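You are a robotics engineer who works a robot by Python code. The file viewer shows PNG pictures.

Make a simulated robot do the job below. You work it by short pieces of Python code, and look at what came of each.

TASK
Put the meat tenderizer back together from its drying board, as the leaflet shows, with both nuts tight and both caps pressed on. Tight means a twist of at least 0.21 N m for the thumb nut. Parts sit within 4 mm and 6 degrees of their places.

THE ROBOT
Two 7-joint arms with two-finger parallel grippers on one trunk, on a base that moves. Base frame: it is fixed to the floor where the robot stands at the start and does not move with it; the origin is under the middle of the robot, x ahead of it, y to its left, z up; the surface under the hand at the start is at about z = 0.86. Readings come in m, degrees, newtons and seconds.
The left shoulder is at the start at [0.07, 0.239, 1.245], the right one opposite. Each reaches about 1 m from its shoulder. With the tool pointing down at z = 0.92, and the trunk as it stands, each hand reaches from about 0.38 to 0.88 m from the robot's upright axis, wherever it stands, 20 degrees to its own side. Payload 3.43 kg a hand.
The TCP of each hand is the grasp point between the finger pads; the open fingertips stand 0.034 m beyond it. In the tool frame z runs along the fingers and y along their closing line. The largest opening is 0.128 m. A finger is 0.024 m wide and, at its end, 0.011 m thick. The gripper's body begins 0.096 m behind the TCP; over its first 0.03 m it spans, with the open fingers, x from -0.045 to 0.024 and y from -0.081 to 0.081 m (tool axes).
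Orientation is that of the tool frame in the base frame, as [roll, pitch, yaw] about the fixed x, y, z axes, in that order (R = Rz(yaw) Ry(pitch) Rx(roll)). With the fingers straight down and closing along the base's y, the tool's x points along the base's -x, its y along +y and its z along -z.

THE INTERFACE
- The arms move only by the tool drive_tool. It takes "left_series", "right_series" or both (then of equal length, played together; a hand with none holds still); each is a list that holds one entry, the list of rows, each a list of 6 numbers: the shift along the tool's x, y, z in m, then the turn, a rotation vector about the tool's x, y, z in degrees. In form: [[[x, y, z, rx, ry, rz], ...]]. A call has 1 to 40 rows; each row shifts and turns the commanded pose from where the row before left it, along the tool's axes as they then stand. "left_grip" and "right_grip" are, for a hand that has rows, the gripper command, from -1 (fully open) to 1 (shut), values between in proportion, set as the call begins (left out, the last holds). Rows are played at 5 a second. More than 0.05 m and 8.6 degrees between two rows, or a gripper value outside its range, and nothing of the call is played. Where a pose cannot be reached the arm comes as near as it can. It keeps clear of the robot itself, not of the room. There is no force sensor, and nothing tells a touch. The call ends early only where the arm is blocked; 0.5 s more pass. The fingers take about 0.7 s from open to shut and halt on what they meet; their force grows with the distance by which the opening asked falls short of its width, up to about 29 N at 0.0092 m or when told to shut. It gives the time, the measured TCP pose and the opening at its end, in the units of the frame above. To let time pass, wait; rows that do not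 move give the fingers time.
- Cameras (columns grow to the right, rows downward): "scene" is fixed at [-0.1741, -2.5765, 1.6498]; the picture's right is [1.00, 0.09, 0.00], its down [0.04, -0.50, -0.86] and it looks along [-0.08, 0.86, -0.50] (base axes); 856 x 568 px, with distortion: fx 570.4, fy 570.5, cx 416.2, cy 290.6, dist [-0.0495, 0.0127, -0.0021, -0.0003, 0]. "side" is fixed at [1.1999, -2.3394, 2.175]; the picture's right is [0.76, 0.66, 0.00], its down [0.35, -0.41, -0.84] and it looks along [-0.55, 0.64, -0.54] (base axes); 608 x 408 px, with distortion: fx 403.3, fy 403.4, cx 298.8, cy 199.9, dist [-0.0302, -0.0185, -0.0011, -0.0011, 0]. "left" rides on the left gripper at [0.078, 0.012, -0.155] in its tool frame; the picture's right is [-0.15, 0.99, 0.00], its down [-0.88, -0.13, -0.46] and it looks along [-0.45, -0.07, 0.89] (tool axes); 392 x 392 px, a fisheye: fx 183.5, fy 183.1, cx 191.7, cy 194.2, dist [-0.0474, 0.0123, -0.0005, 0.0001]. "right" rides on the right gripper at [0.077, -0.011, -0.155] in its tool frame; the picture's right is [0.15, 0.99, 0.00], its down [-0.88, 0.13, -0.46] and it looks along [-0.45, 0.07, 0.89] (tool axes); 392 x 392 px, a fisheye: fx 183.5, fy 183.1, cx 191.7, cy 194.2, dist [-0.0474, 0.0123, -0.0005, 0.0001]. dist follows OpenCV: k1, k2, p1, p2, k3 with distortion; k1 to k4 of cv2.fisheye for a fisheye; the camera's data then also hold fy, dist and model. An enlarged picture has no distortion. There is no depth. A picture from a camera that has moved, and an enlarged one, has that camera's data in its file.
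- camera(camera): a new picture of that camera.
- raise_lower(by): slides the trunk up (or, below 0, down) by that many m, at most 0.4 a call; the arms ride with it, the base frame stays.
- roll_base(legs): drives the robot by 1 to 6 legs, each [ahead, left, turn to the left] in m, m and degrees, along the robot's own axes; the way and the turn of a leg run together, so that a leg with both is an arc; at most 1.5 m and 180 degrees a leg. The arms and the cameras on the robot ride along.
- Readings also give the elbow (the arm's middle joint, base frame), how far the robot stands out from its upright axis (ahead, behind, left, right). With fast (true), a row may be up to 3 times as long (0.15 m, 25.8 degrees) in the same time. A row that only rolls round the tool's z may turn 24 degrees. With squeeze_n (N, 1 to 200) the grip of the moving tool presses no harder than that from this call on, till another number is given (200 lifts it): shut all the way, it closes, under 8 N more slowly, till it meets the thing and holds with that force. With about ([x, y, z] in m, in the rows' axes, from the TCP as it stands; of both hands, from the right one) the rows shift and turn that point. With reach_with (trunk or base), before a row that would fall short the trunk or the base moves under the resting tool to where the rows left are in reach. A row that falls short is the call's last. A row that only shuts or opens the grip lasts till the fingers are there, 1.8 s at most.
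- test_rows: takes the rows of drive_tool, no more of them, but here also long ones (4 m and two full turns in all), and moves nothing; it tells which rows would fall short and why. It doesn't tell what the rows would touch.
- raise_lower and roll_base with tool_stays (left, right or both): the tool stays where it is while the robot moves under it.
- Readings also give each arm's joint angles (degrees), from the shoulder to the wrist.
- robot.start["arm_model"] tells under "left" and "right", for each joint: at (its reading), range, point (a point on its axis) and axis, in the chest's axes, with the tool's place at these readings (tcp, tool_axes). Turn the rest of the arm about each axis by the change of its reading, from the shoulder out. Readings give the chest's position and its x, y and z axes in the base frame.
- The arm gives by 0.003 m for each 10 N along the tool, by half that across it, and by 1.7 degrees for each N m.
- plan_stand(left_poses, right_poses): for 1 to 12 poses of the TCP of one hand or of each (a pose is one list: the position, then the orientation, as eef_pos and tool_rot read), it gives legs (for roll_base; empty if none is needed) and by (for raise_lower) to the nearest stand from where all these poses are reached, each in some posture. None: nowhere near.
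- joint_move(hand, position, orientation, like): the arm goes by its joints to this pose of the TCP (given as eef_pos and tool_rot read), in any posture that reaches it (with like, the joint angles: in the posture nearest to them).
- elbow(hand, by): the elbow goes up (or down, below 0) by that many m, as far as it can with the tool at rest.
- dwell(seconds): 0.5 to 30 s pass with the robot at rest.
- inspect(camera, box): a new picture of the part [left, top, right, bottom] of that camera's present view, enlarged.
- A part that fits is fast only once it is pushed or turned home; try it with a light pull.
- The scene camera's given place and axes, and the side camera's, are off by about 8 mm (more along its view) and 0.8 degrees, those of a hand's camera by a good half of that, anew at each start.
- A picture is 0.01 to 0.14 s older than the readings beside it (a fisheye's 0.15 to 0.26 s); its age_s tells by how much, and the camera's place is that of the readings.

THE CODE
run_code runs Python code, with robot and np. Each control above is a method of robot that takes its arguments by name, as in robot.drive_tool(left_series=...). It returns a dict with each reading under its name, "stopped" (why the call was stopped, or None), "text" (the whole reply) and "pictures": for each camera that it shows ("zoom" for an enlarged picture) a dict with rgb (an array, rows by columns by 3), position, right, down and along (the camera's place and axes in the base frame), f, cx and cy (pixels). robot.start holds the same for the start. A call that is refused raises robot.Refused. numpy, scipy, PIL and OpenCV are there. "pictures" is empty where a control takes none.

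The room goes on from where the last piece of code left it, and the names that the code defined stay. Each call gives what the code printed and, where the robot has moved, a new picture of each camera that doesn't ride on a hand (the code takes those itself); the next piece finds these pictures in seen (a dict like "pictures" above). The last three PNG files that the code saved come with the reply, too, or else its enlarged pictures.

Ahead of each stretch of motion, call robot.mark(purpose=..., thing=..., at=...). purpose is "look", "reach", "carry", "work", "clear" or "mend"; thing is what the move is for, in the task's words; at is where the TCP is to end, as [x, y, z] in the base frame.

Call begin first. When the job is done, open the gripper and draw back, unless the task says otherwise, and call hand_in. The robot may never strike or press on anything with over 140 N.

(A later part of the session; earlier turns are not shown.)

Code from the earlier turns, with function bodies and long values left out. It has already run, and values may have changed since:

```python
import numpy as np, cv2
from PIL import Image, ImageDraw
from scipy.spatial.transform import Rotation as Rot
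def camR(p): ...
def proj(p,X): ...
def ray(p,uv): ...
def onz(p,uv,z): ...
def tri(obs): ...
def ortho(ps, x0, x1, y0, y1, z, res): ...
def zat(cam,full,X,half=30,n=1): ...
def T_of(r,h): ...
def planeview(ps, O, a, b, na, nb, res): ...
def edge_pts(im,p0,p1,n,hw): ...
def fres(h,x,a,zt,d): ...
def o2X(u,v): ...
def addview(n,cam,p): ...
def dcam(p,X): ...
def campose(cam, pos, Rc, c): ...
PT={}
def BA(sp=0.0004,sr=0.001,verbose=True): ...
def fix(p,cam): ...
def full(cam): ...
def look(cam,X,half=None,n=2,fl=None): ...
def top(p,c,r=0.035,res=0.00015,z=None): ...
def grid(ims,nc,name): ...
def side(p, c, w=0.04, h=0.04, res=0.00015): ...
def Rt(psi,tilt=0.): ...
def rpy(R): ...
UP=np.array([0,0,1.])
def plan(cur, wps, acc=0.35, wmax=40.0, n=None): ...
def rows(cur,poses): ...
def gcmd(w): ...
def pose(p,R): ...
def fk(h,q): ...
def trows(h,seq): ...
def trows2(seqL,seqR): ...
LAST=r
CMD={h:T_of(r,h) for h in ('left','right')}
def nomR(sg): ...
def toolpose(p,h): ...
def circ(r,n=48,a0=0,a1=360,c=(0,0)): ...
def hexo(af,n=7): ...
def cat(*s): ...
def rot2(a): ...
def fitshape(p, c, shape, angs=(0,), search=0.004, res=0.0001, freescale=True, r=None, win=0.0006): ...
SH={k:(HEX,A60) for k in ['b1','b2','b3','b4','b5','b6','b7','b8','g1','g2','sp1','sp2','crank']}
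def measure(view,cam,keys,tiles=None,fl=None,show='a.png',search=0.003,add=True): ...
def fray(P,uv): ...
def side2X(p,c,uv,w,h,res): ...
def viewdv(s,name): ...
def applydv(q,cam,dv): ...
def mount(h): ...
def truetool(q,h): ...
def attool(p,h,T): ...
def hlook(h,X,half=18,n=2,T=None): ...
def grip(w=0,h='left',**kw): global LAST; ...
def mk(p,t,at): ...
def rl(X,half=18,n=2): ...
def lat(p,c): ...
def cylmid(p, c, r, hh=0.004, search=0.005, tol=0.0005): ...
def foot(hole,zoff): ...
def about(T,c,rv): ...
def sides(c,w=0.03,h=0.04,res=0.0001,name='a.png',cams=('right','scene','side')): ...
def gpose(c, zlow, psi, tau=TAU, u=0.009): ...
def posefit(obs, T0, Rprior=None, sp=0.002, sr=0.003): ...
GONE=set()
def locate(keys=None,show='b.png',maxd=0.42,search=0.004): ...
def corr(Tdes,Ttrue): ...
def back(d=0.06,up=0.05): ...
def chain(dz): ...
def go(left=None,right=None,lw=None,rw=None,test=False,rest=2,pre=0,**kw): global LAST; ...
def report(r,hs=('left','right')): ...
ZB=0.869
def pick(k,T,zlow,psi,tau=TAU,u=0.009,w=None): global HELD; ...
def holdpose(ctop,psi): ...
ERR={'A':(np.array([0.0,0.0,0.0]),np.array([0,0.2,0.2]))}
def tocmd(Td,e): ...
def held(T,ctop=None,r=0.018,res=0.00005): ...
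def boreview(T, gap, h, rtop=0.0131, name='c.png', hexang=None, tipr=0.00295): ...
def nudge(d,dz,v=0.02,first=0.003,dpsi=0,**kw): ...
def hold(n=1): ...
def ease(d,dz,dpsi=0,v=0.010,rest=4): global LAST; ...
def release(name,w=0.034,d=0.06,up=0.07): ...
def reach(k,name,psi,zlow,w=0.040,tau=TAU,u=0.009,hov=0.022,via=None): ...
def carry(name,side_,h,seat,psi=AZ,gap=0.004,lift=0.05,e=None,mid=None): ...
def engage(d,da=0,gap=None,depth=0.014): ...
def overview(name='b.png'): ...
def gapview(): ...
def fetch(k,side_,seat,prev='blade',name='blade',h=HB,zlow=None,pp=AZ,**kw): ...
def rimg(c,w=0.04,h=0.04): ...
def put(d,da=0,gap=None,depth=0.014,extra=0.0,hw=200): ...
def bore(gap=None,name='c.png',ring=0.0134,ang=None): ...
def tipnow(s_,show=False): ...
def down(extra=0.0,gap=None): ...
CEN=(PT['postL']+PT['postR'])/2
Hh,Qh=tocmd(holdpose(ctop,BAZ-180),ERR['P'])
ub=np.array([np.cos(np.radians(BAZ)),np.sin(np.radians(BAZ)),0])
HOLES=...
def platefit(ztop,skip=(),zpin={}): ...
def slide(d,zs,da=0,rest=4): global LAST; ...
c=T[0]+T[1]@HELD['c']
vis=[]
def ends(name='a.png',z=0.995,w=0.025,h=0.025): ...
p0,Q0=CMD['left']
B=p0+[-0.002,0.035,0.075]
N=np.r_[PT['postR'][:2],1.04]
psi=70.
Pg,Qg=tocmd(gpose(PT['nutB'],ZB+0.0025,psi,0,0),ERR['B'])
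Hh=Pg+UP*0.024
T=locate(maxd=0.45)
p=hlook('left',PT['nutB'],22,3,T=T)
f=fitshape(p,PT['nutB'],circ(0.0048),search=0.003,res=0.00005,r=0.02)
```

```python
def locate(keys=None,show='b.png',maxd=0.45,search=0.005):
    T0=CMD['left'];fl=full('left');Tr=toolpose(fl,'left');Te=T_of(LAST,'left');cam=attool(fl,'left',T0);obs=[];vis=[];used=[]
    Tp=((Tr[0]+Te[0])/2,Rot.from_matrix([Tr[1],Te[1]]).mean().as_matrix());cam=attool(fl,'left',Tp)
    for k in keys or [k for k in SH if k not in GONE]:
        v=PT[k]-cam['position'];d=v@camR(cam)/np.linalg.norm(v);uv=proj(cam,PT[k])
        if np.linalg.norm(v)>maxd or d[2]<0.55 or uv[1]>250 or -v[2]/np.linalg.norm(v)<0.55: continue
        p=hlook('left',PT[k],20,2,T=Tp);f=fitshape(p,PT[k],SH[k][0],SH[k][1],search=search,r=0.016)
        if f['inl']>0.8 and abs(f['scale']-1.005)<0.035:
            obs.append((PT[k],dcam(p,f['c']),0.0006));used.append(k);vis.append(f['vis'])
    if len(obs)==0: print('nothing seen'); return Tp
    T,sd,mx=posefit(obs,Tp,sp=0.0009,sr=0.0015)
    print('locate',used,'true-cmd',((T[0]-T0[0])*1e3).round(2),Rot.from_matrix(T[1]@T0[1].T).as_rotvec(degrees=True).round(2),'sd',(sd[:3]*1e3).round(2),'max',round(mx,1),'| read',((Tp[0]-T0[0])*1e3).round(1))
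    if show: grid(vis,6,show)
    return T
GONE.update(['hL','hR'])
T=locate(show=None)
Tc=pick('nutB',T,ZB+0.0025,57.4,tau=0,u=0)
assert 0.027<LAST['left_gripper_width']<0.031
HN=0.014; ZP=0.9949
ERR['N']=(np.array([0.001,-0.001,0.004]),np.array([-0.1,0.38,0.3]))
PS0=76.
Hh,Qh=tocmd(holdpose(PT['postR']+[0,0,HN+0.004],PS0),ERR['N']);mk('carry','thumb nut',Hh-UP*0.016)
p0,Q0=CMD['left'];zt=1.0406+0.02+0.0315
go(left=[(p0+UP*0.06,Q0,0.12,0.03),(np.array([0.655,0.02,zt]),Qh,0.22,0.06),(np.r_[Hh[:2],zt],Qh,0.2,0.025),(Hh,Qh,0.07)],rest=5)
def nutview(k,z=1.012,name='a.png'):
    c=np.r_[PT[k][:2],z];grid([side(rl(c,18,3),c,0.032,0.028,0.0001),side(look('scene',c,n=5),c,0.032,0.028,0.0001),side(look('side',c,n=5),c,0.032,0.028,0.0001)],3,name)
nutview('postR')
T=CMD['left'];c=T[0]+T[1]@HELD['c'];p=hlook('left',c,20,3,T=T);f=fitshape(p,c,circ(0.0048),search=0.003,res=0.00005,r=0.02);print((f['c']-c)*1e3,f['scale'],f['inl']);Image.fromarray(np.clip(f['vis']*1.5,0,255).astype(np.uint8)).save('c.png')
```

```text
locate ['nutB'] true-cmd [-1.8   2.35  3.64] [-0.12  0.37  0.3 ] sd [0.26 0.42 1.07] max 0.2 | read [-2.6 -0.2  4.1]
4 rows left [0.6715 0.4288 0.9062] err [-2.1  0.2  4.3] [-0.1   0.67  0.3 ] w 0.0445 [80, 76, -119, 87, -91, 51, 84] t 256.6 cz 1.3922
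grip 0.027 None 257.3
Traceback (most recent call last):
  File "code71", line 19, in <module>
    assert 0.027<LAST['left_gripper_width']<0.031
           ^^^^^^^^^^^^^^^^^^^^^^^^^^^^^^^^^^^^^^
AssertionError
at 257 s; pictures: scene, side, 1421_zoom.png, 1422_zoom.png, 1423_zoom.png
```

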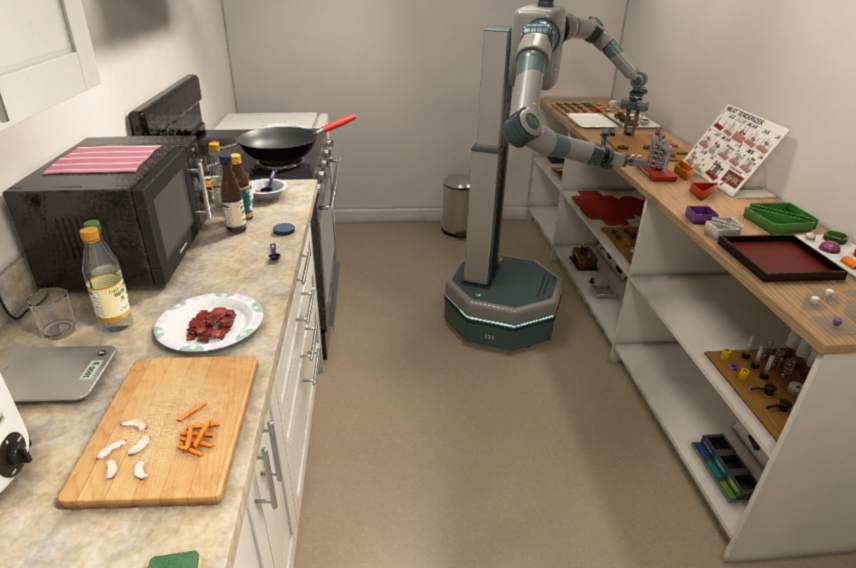

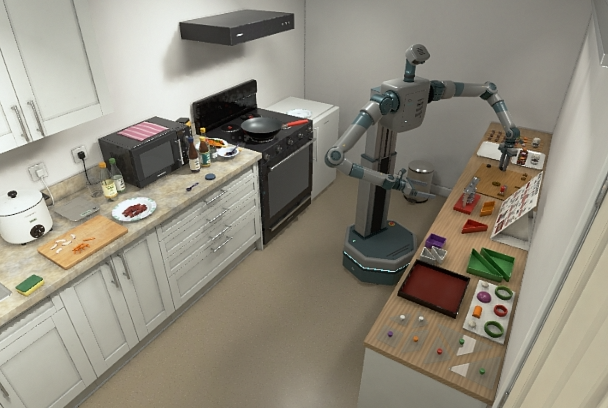

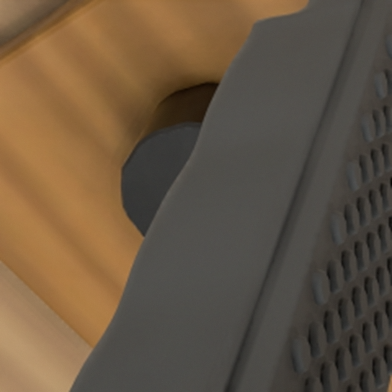

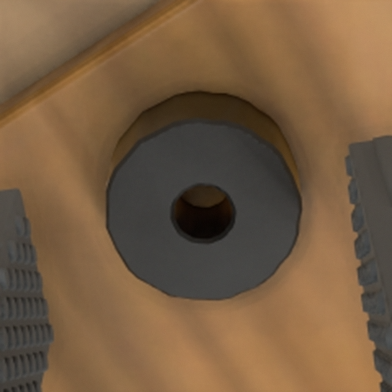

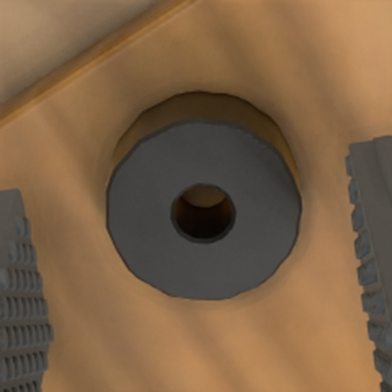

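```python
def nuthand(name='c.png'):
    T=CMD['left'];c=T[0]+T[1]@HELD['c'];p=hlook('left',c,20,3,T=T);f=fitshape(p,c,circ(0.0048),search=0.003,res=0.00005,r=0.02)
    print('nut in hand (tool axes)',((f['c']-c)@T[1]*1e3).round(2),round(f['scale'],3),f['inl']);Image.fromarray(np.clip(f['vis']*1.5,0,255).astype(np.uint8)).save(name);return f,p
f,p=nuthand('b.png'); assert f['inl']>0.6
HN=0.014; ZP=0.9949
ERR['N']=(np.array([0.001,-0.001,0.004]),np.array([-0.1,0.38,0.3]))
PS0=76.
Hh,Qh=tocmd(holdpose(PT['postR']+[0,0,HN+0.004],PS0),ERR['N']);mk('carry','thumb nut',Hh-UP*0.016)
p0,Q0=CMD['left'];zt=1.0406+0.02+0.0315
go(left=[(p0+UP*0.06,Q0,0.12,0.03),(np.array([0.655,0.02,zt]),Qh,0.22,0.06),(np.r_[Hh[:2],zt],Qh,0.2,0.025),(Hh,Qh,0.07)],rest=5)
def nutview(k,z=1.012,name='a.png'):
    c=np.r_[PT[k][:2],z];grid([side(rl(c,18,3),c,0.032,0.028,0.0001),side(look('scene',c,n=5),c,0.032,0.028,0.0001),side(look('side',c,n=5),c,0.032,0.028,0.0001)],3,name)
nutview('postR'); f,p=nuthand()
```

```text
nut in hand (tool axes) [ 1.03 -0.15  0.  ] 1.027 0.875
24 rows left [ 0.6553 -0.2367  1.0484] err [-0.  -0.5  5. ] [-0.2  0.4  0.3] w 0.027 [90, 10, -107, 85, -88, 72, 166] t 263.8 cz 1.3899
nut in hand (tool axes) [ 0.82 -0.16  0.  ] 1.002 0.6666666666666666
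at 264 s; pictures: scene, side, b.png, a.png, c.png
```

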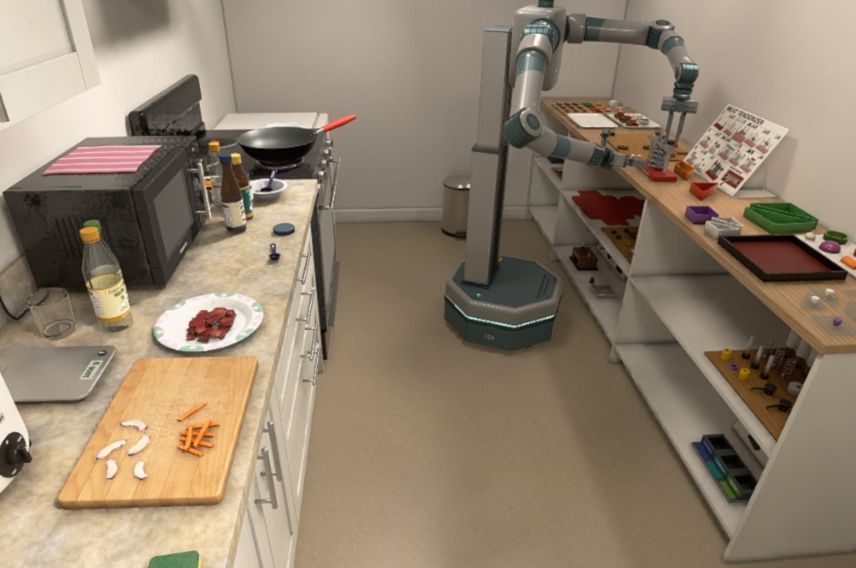

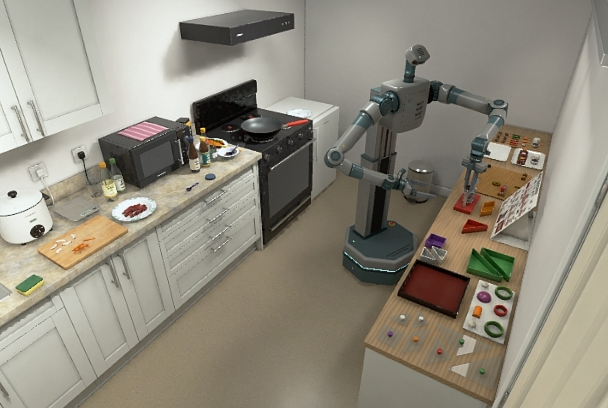

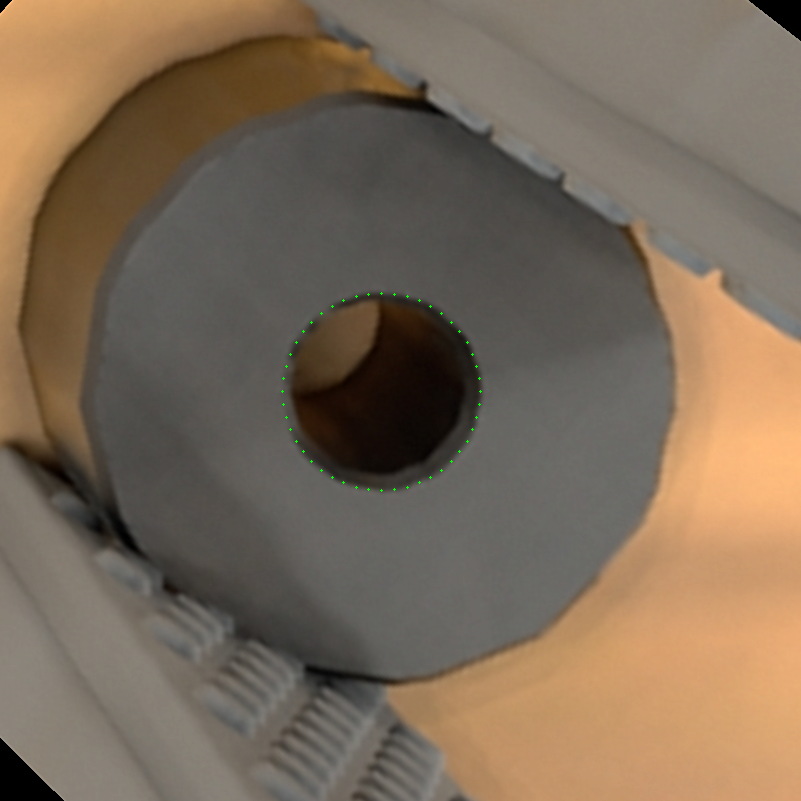

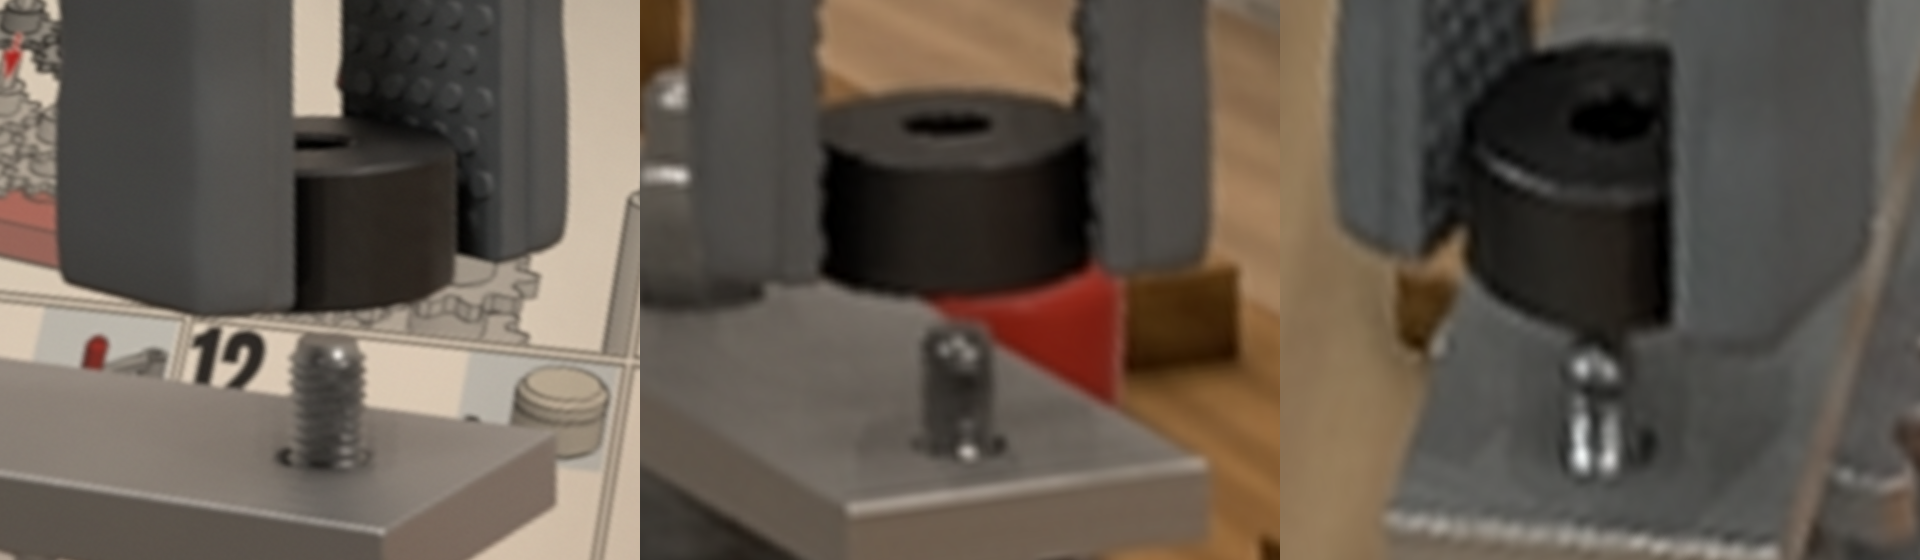

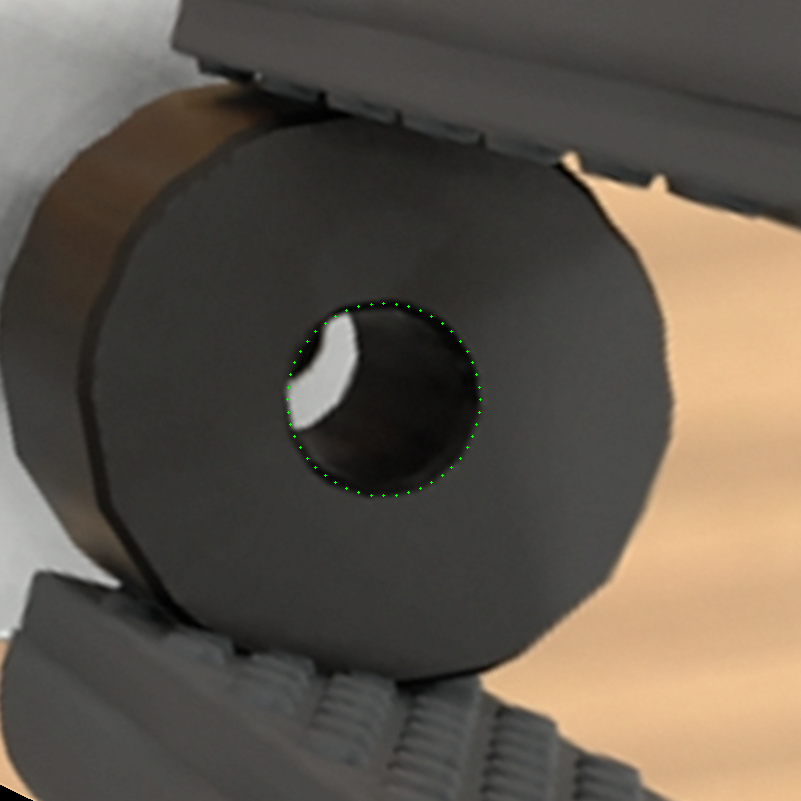

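```python
p,Q=CMD['left']
go(left=[(p+np.array([-0.0003,-0.0026,-0.002]),Q,0.02)],rest=5)
nutview('postR',1.012)
print(LAST['left_eef_pos'] if 'left_eef_pos' in LAST else LAST.keys())
```

```text
1 rows left [ 0.6557 -0.2394  1.0473] err [ 0.7 -0.6  5.9] [-0.2  0.4  0.3] w 0.027 [90, 9, -107, 85, -88, 72, 166] t 265.1 cz 1.3899
[0.6557, -0.2394, 1.0473]
at 265 s; pictures: scene, side, a.png
```

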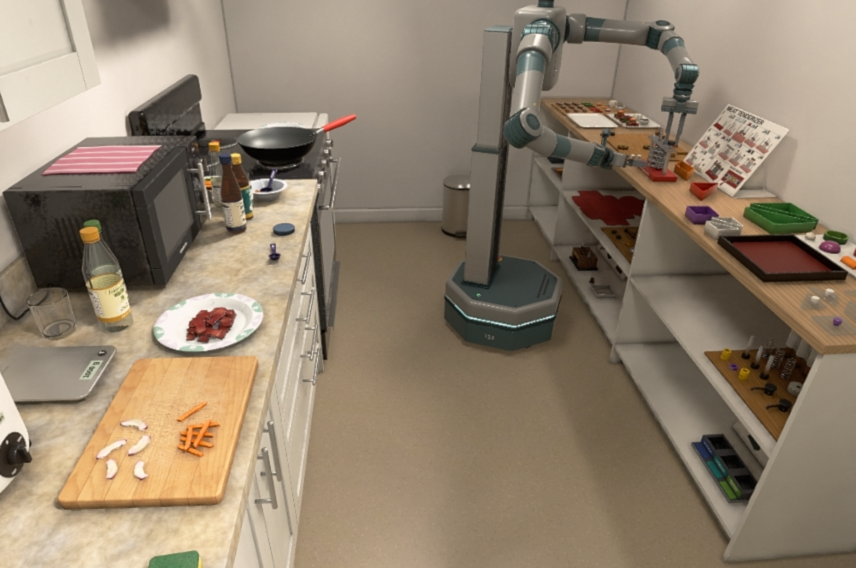

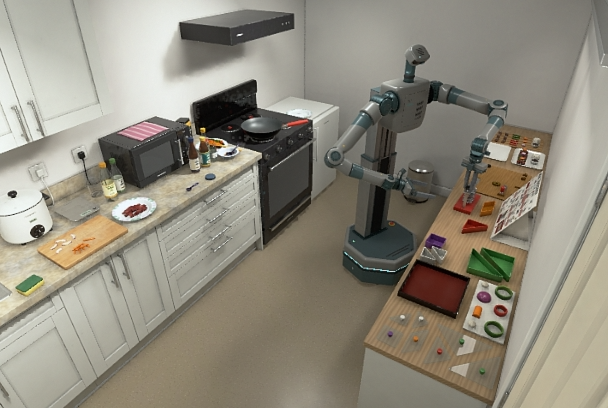

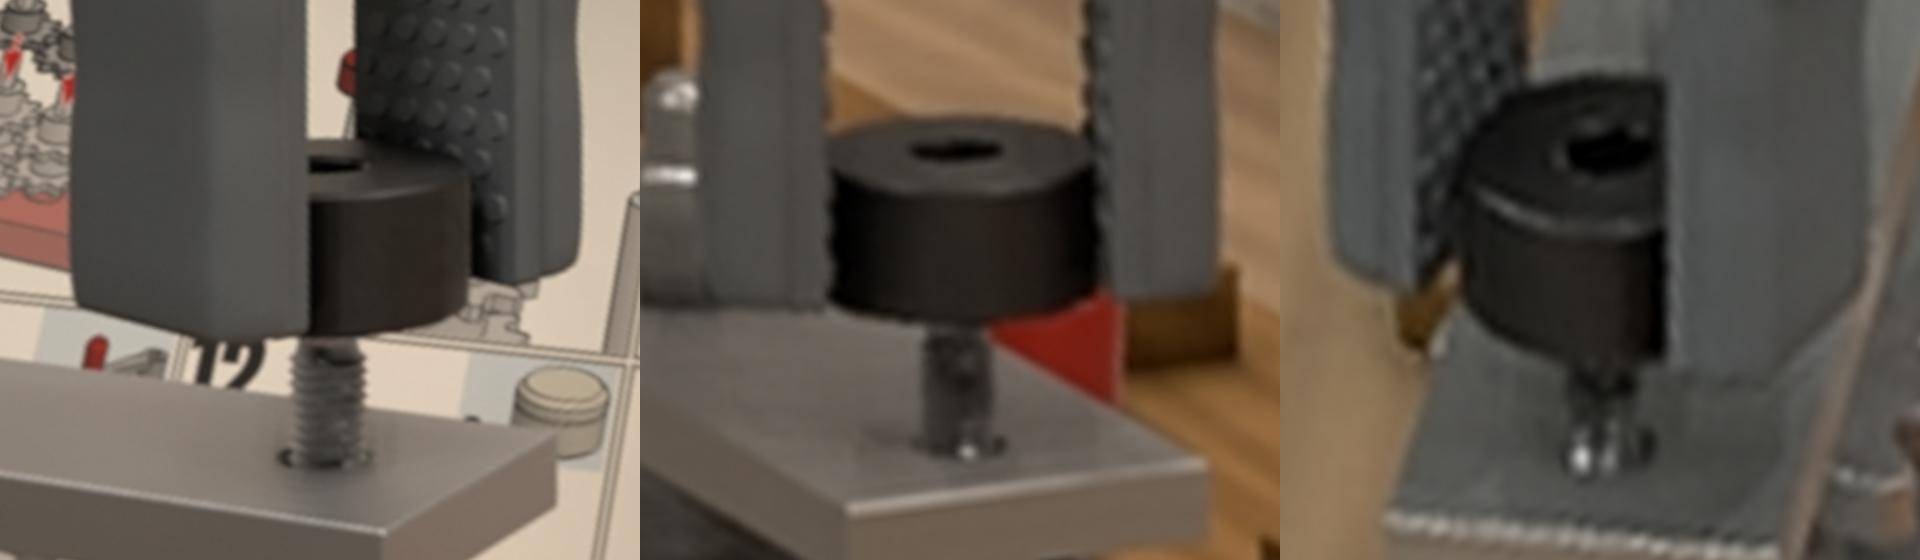

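```python
p,Q=CMD['left']
go(left=[(p+np.array([0,0,-0.006]),Q,0.012)],rest=5)
nutview('postR',1.012)
```

```text
3 rows left [ 0.6552 -0.2395  1.0403] err [ 0.2 -0.7  4.9] [-0.32  0.33  0.3 ] w 0.027 [89, 9, -107, 85, -88, 72, 166] t 266.8 cz 1.3899
at 267 s; pictures: scene, side, a.png
```

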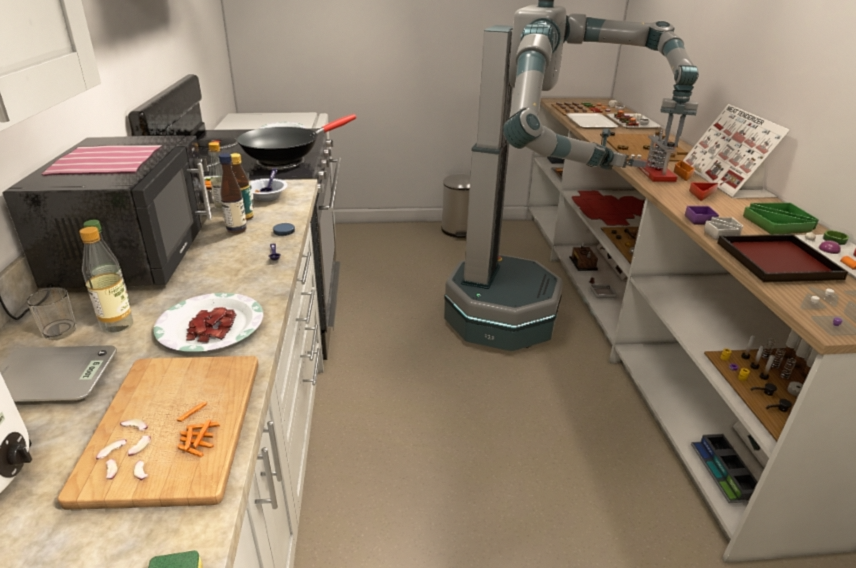

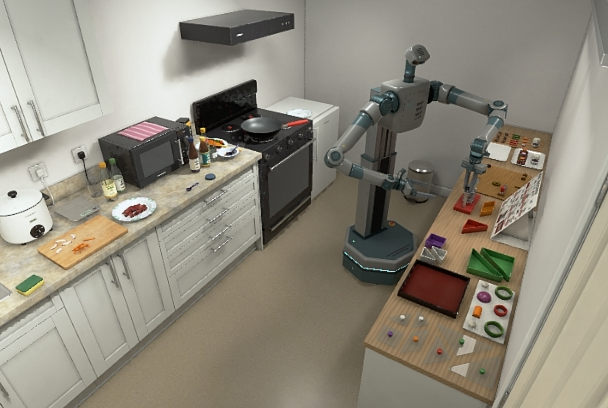

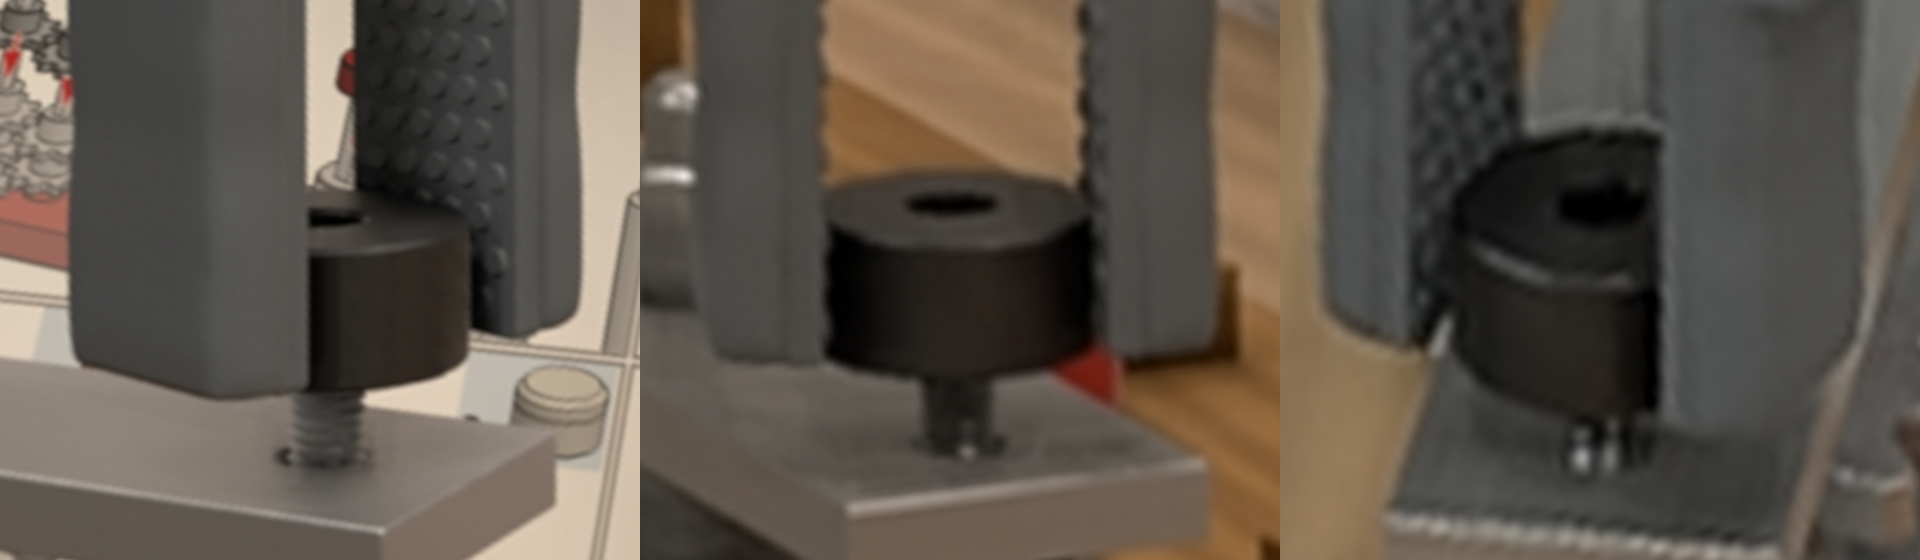

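```python
p,Q=CMD['left']
go(left=[(p+np.array([0.0001,0,-0.003]),Q,0.012)],rest=5)
nutview('postR',1.012)
```

```text
2 rows left [ 0.6568 -0.2398  1.0382] err [ 1.7 -1.   5.8] [-0.32  0.33  0.3 ] w 0.027 [89, 9, -107, 85, -89, 71, 166] t 268.3 cz 1.3899
at 268 s; pictures: scene, side, a.png
```

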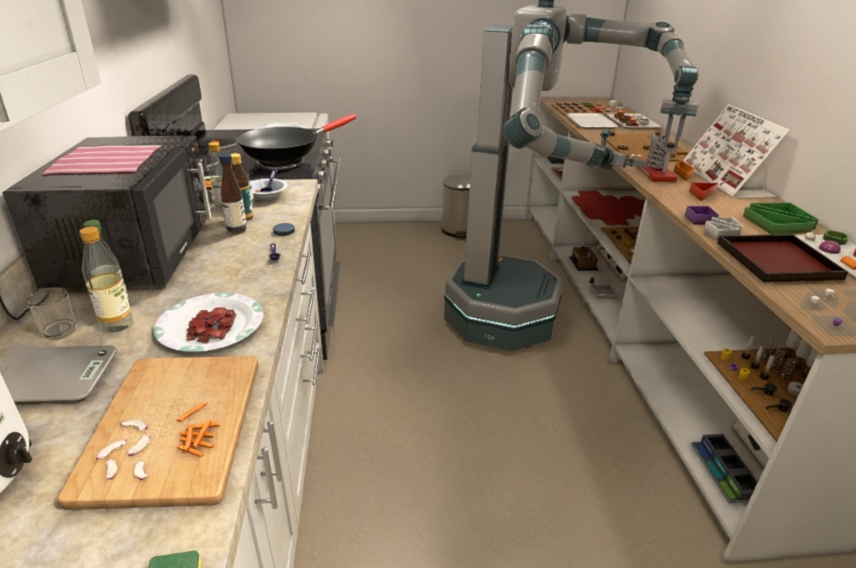

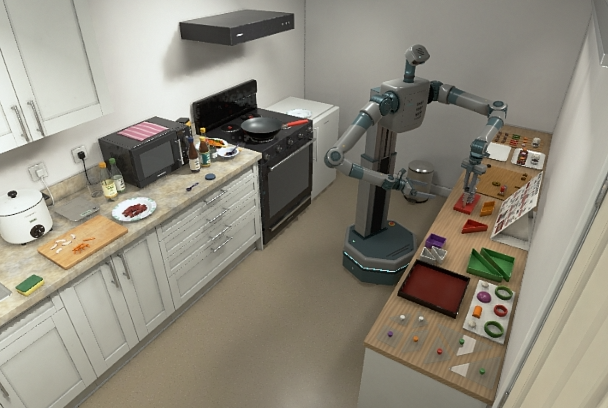

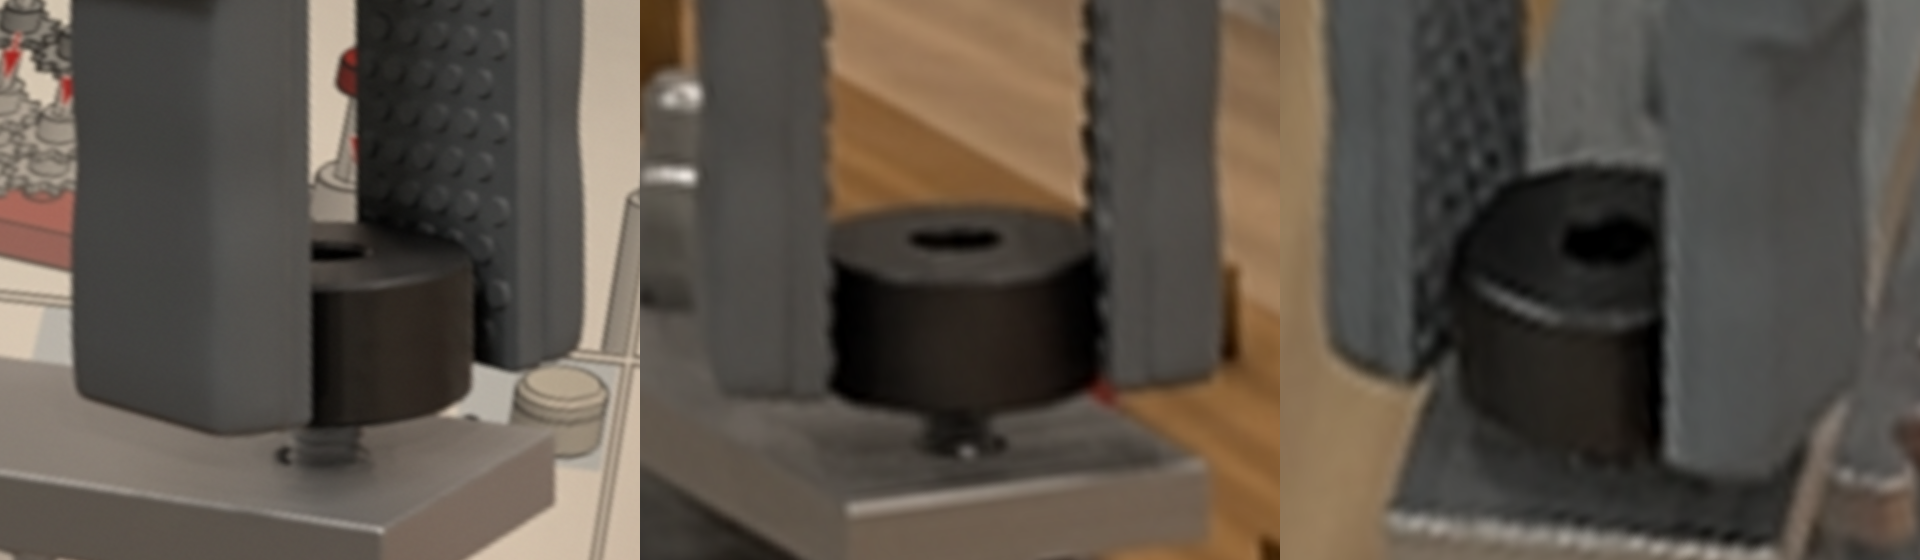

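```python
p,Q=CMD['left']
go(left=[(p+np.array([0,0,-0.0035]),Q,0.012)],rest=5)
nutview('postR',1.012)
```

```text
2 rows left [ 0.657  -0.24    1.0353] err [ 1.9 -1.2  6.4] [-0.29  0.43  0.3 ] w 0.027 [89, 9, -107, 84, -89, 71, 165] t 269.8 cz 1.3916
at 270 s; pictures: scene, side, a.png
```

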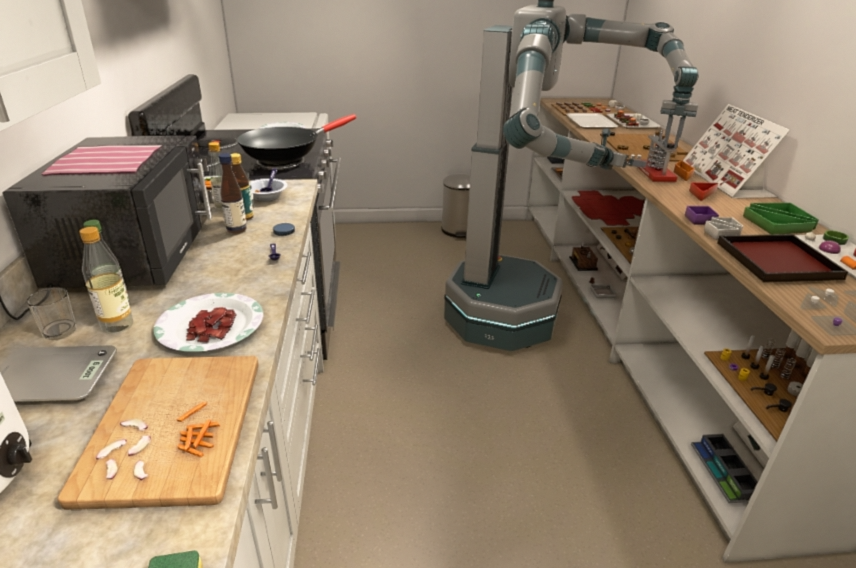

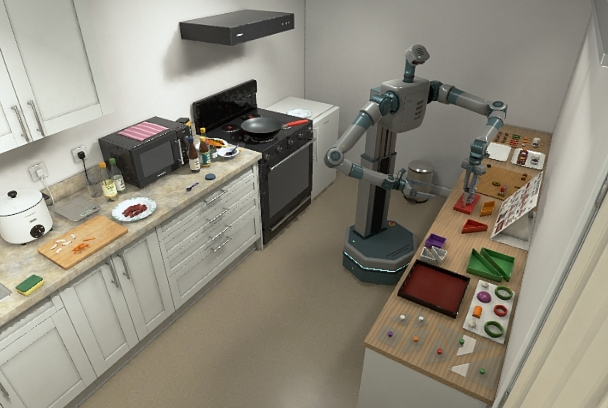

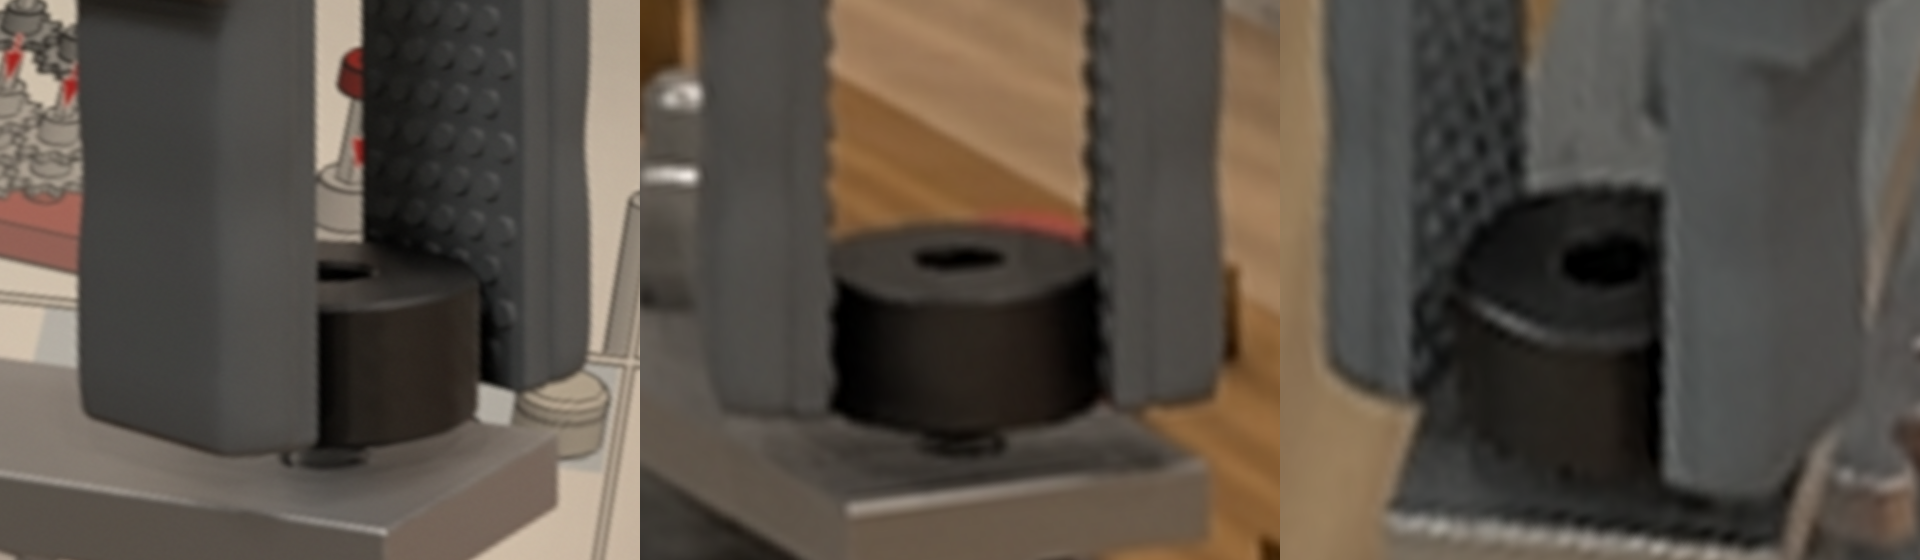

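```python
NC=np.array([0.0007,-0.0001,0.0226])
def turn(deg,dz=0.0,step=15.0,rest=4,c=None,lw=None,ramp=True,test=False):
    # clockwise (seen from above) by deg about the nut's axis, sinking by dz
    global LAST
    c=NC if c is None else c
    n=max(1,int(np.ceil(abs(deg)/step)))
    wts=np.ones(n)
    if ramp and n>=4:
        wts=np.r_[0.5,np.ones(n-1),0.5]
    f=np.cumsum(wts)/wts.sum()
    p0,Q0=CMD['left'];C=p0+Q0@c;seq=[]
    for s in f:
        Q=Q0@Rot.from_euler('z',deg*s,degrees=True).as_matrix()
        seq.append((C-Q@c+Q0[:,2]*dz*s,Q))
    rr=rows(CMD['left'],seq)
    rr=[[r[0],r[1],r[2],0.,0.,r[5]] for r in rr]+[[0.]*6]*rest
    t=robot.test_rows(left_series=[rr])['text']
    if test: print(t);return
    if 'every row is in reach' not in t: raise RuntimeError(t)
    kw={} if lw is None else {'left_grip':gcmd(lw)}
    r=robot.drive_tool(left_series=[rr],**kw);CMD['left']=seq[-1];LAST=r;report(r,{'left':1})
    if r['stopped']: print(r['text'])
    return r
mk('work','thumb nut',CMD['left'][0]+[0,0,0.002])
turn(150,0.001)
nutview('postR',1.012)
```

```text
left [ 0.6558 -0.2365  1.035 ] err [0.9 0.9 7.1] [0.07 0.53 0.1 ] w 0.027 [89, 9, -107, 84, -89, 72, 15] t 272.9 cz 1.3903
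at 273 s; pictures: scene, side, a.png
```

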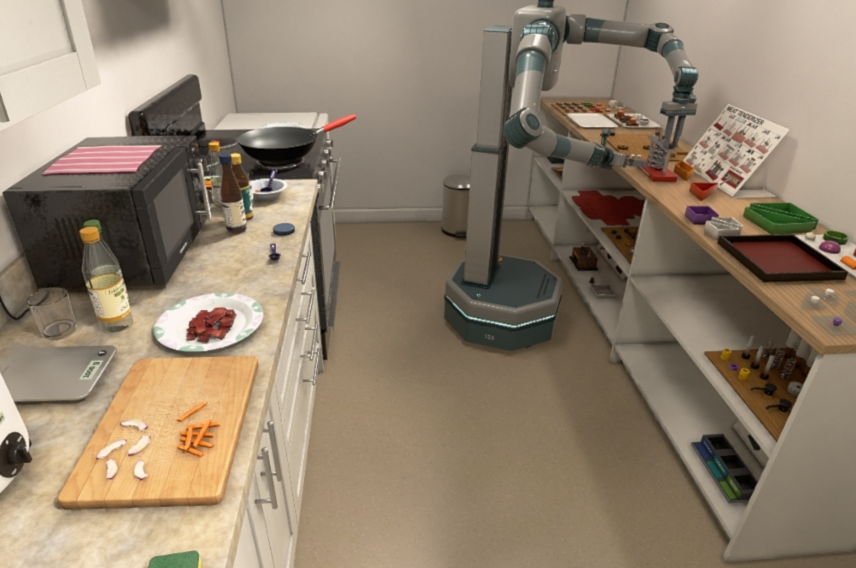

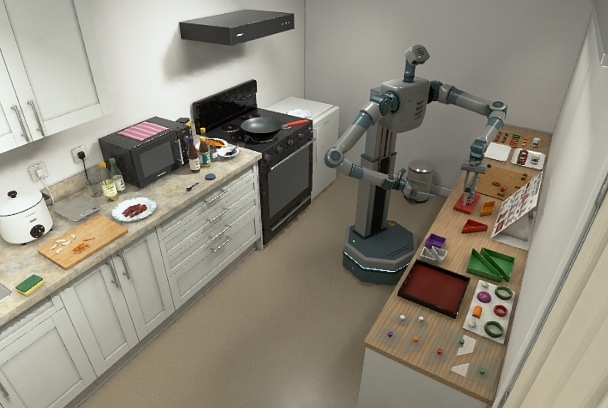

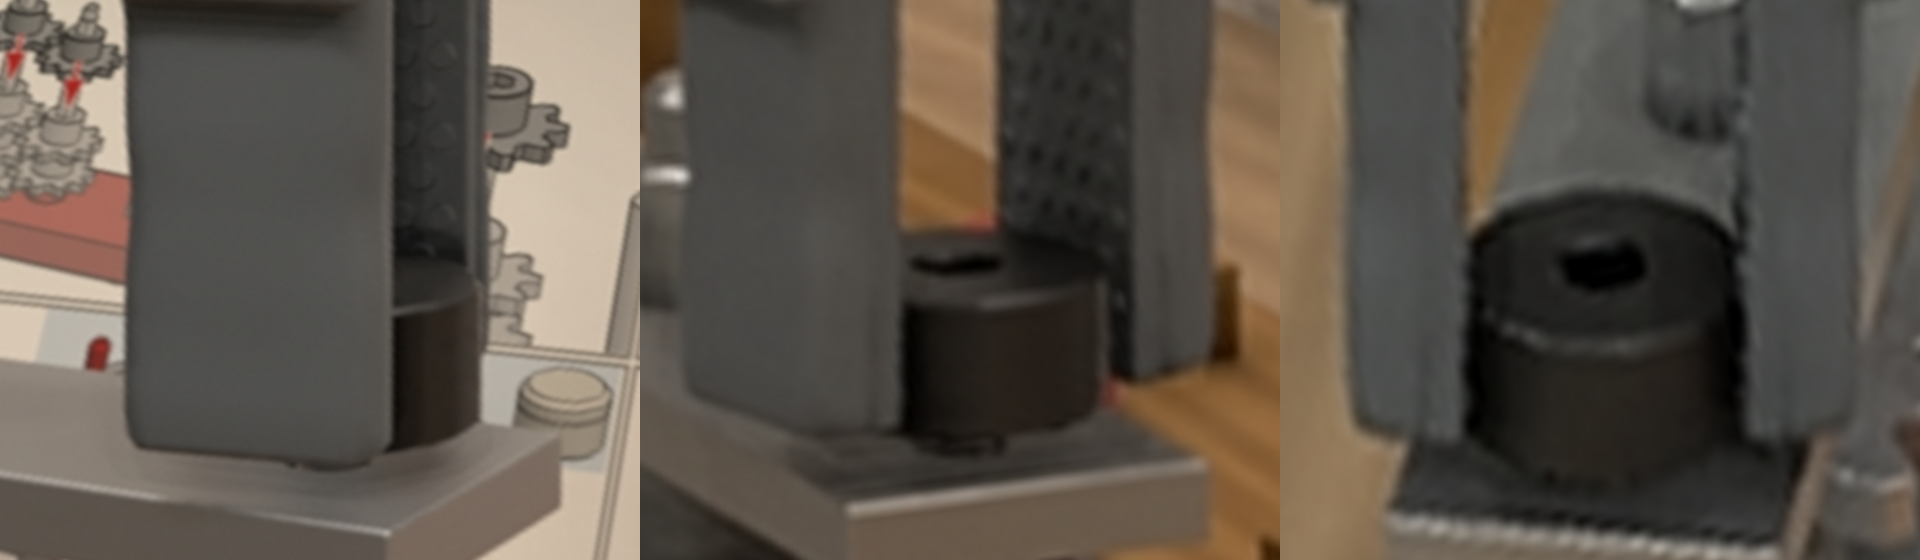

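```python
turn(178,0.0003,step=20)
nutview('postR',1.012)
```

```text
left [ 0.6577 -0.2398  1.0355] err [ 2.2 -1.1  7.9] [-0.32  0.1   0.5 ] w 0.0267 [87, 9, -106, 84, -91, 72, -161] t 275.8 cz 1.3953
at 276 s; pictures: scene, side, a.png
```

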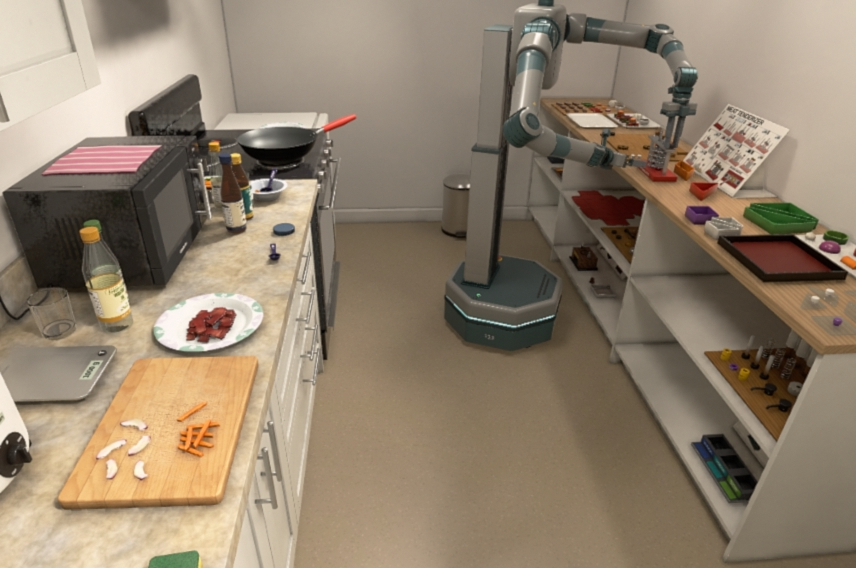

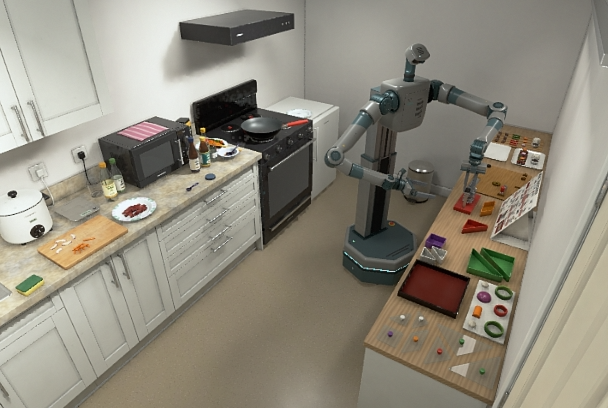

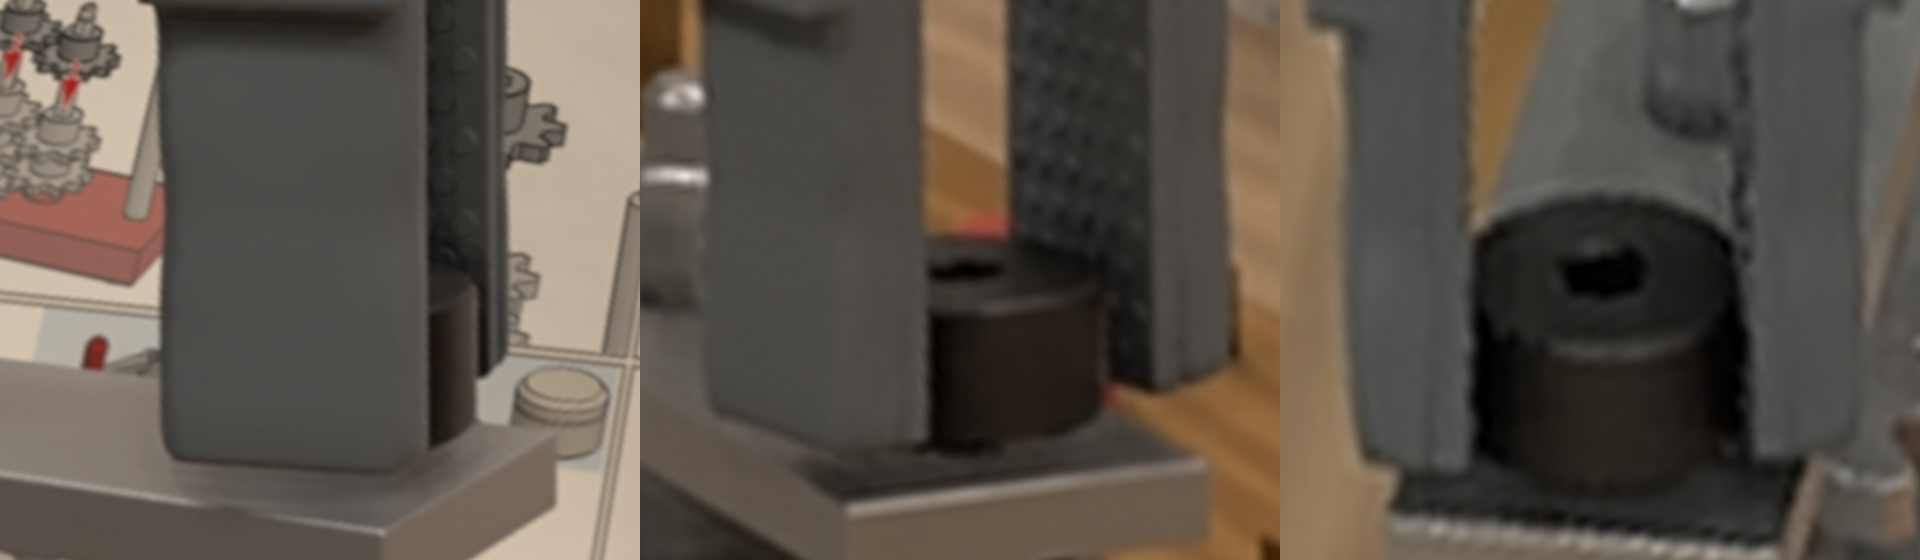

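```python
p,Q=CMD['left'];CN=p+Q@NC
print(CN,p)
def windback(deg,ptarget,step=23.5,rest=3):
    global LAST
    n=int(np.ceil(abs(deg)/step));wts=np.r_[0.5,np.ones(n-1),0.5];f=np.cumsum(wts)/wts.sum()
    p0,Q0=CMD['left'];seq=[]
    for i,s in enumerate(f):
        Q=Q0@Rot.from_euler('z',-deg*s,degrees=True).as_matrix()
        seq.append((p0+(ptarget-p0)*min(1,(i+1)/2),Q))
    rr=[[r[0],r[1],r[2],0.,0.,r[5]] for r in rows(CMD['left'],seq)]+[[0.]*6]*rest
    t=robot.test_rows(left_series=[rr])['text']
    if 'every row is in reach' not in t: raise RuntimeError(t)
    r=robot.drive_tool(left_series=[rr]);CMD['left']=seq[-1];LAST=r;report(r,{'left':1})
    if r['stopped']: print(r['text'])
pt=CN-Q[:,2]*NC[2];pt[2]=1.0322
print(pt)
grip(0.040)
windback(328,pt,rest=5)
nutview('postR',1.012)
T=CMD['left'];c=np.r_[PT['postR'][:2],1.012];HELD['c']=np.array([0,0,0.0236])
f,pp=nuthand()
```

```text
[ 0.6554 -0.238   1.005 ] [ 0.6555 -0.2387  1.0276]
[ 0.6552 -0.2381  1.0322]
grip 0.0398 None 276.4
Traceback (most recent call last):
  File "code80", line 18, in <module>
    windback(328,pt,rest=5)
    ~~~~~~~~^^^^^^^^^^^^^^^
  File "code80", line 13, in windback
    r=robot.drive_tool(left_series=[rr]);CMD['left']=seq[-1];LAST=r;report(r,{'left':1})
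Refused: row 1 steps farther than a row can; nothing moved
at 276 s; pictures: scene, side
```

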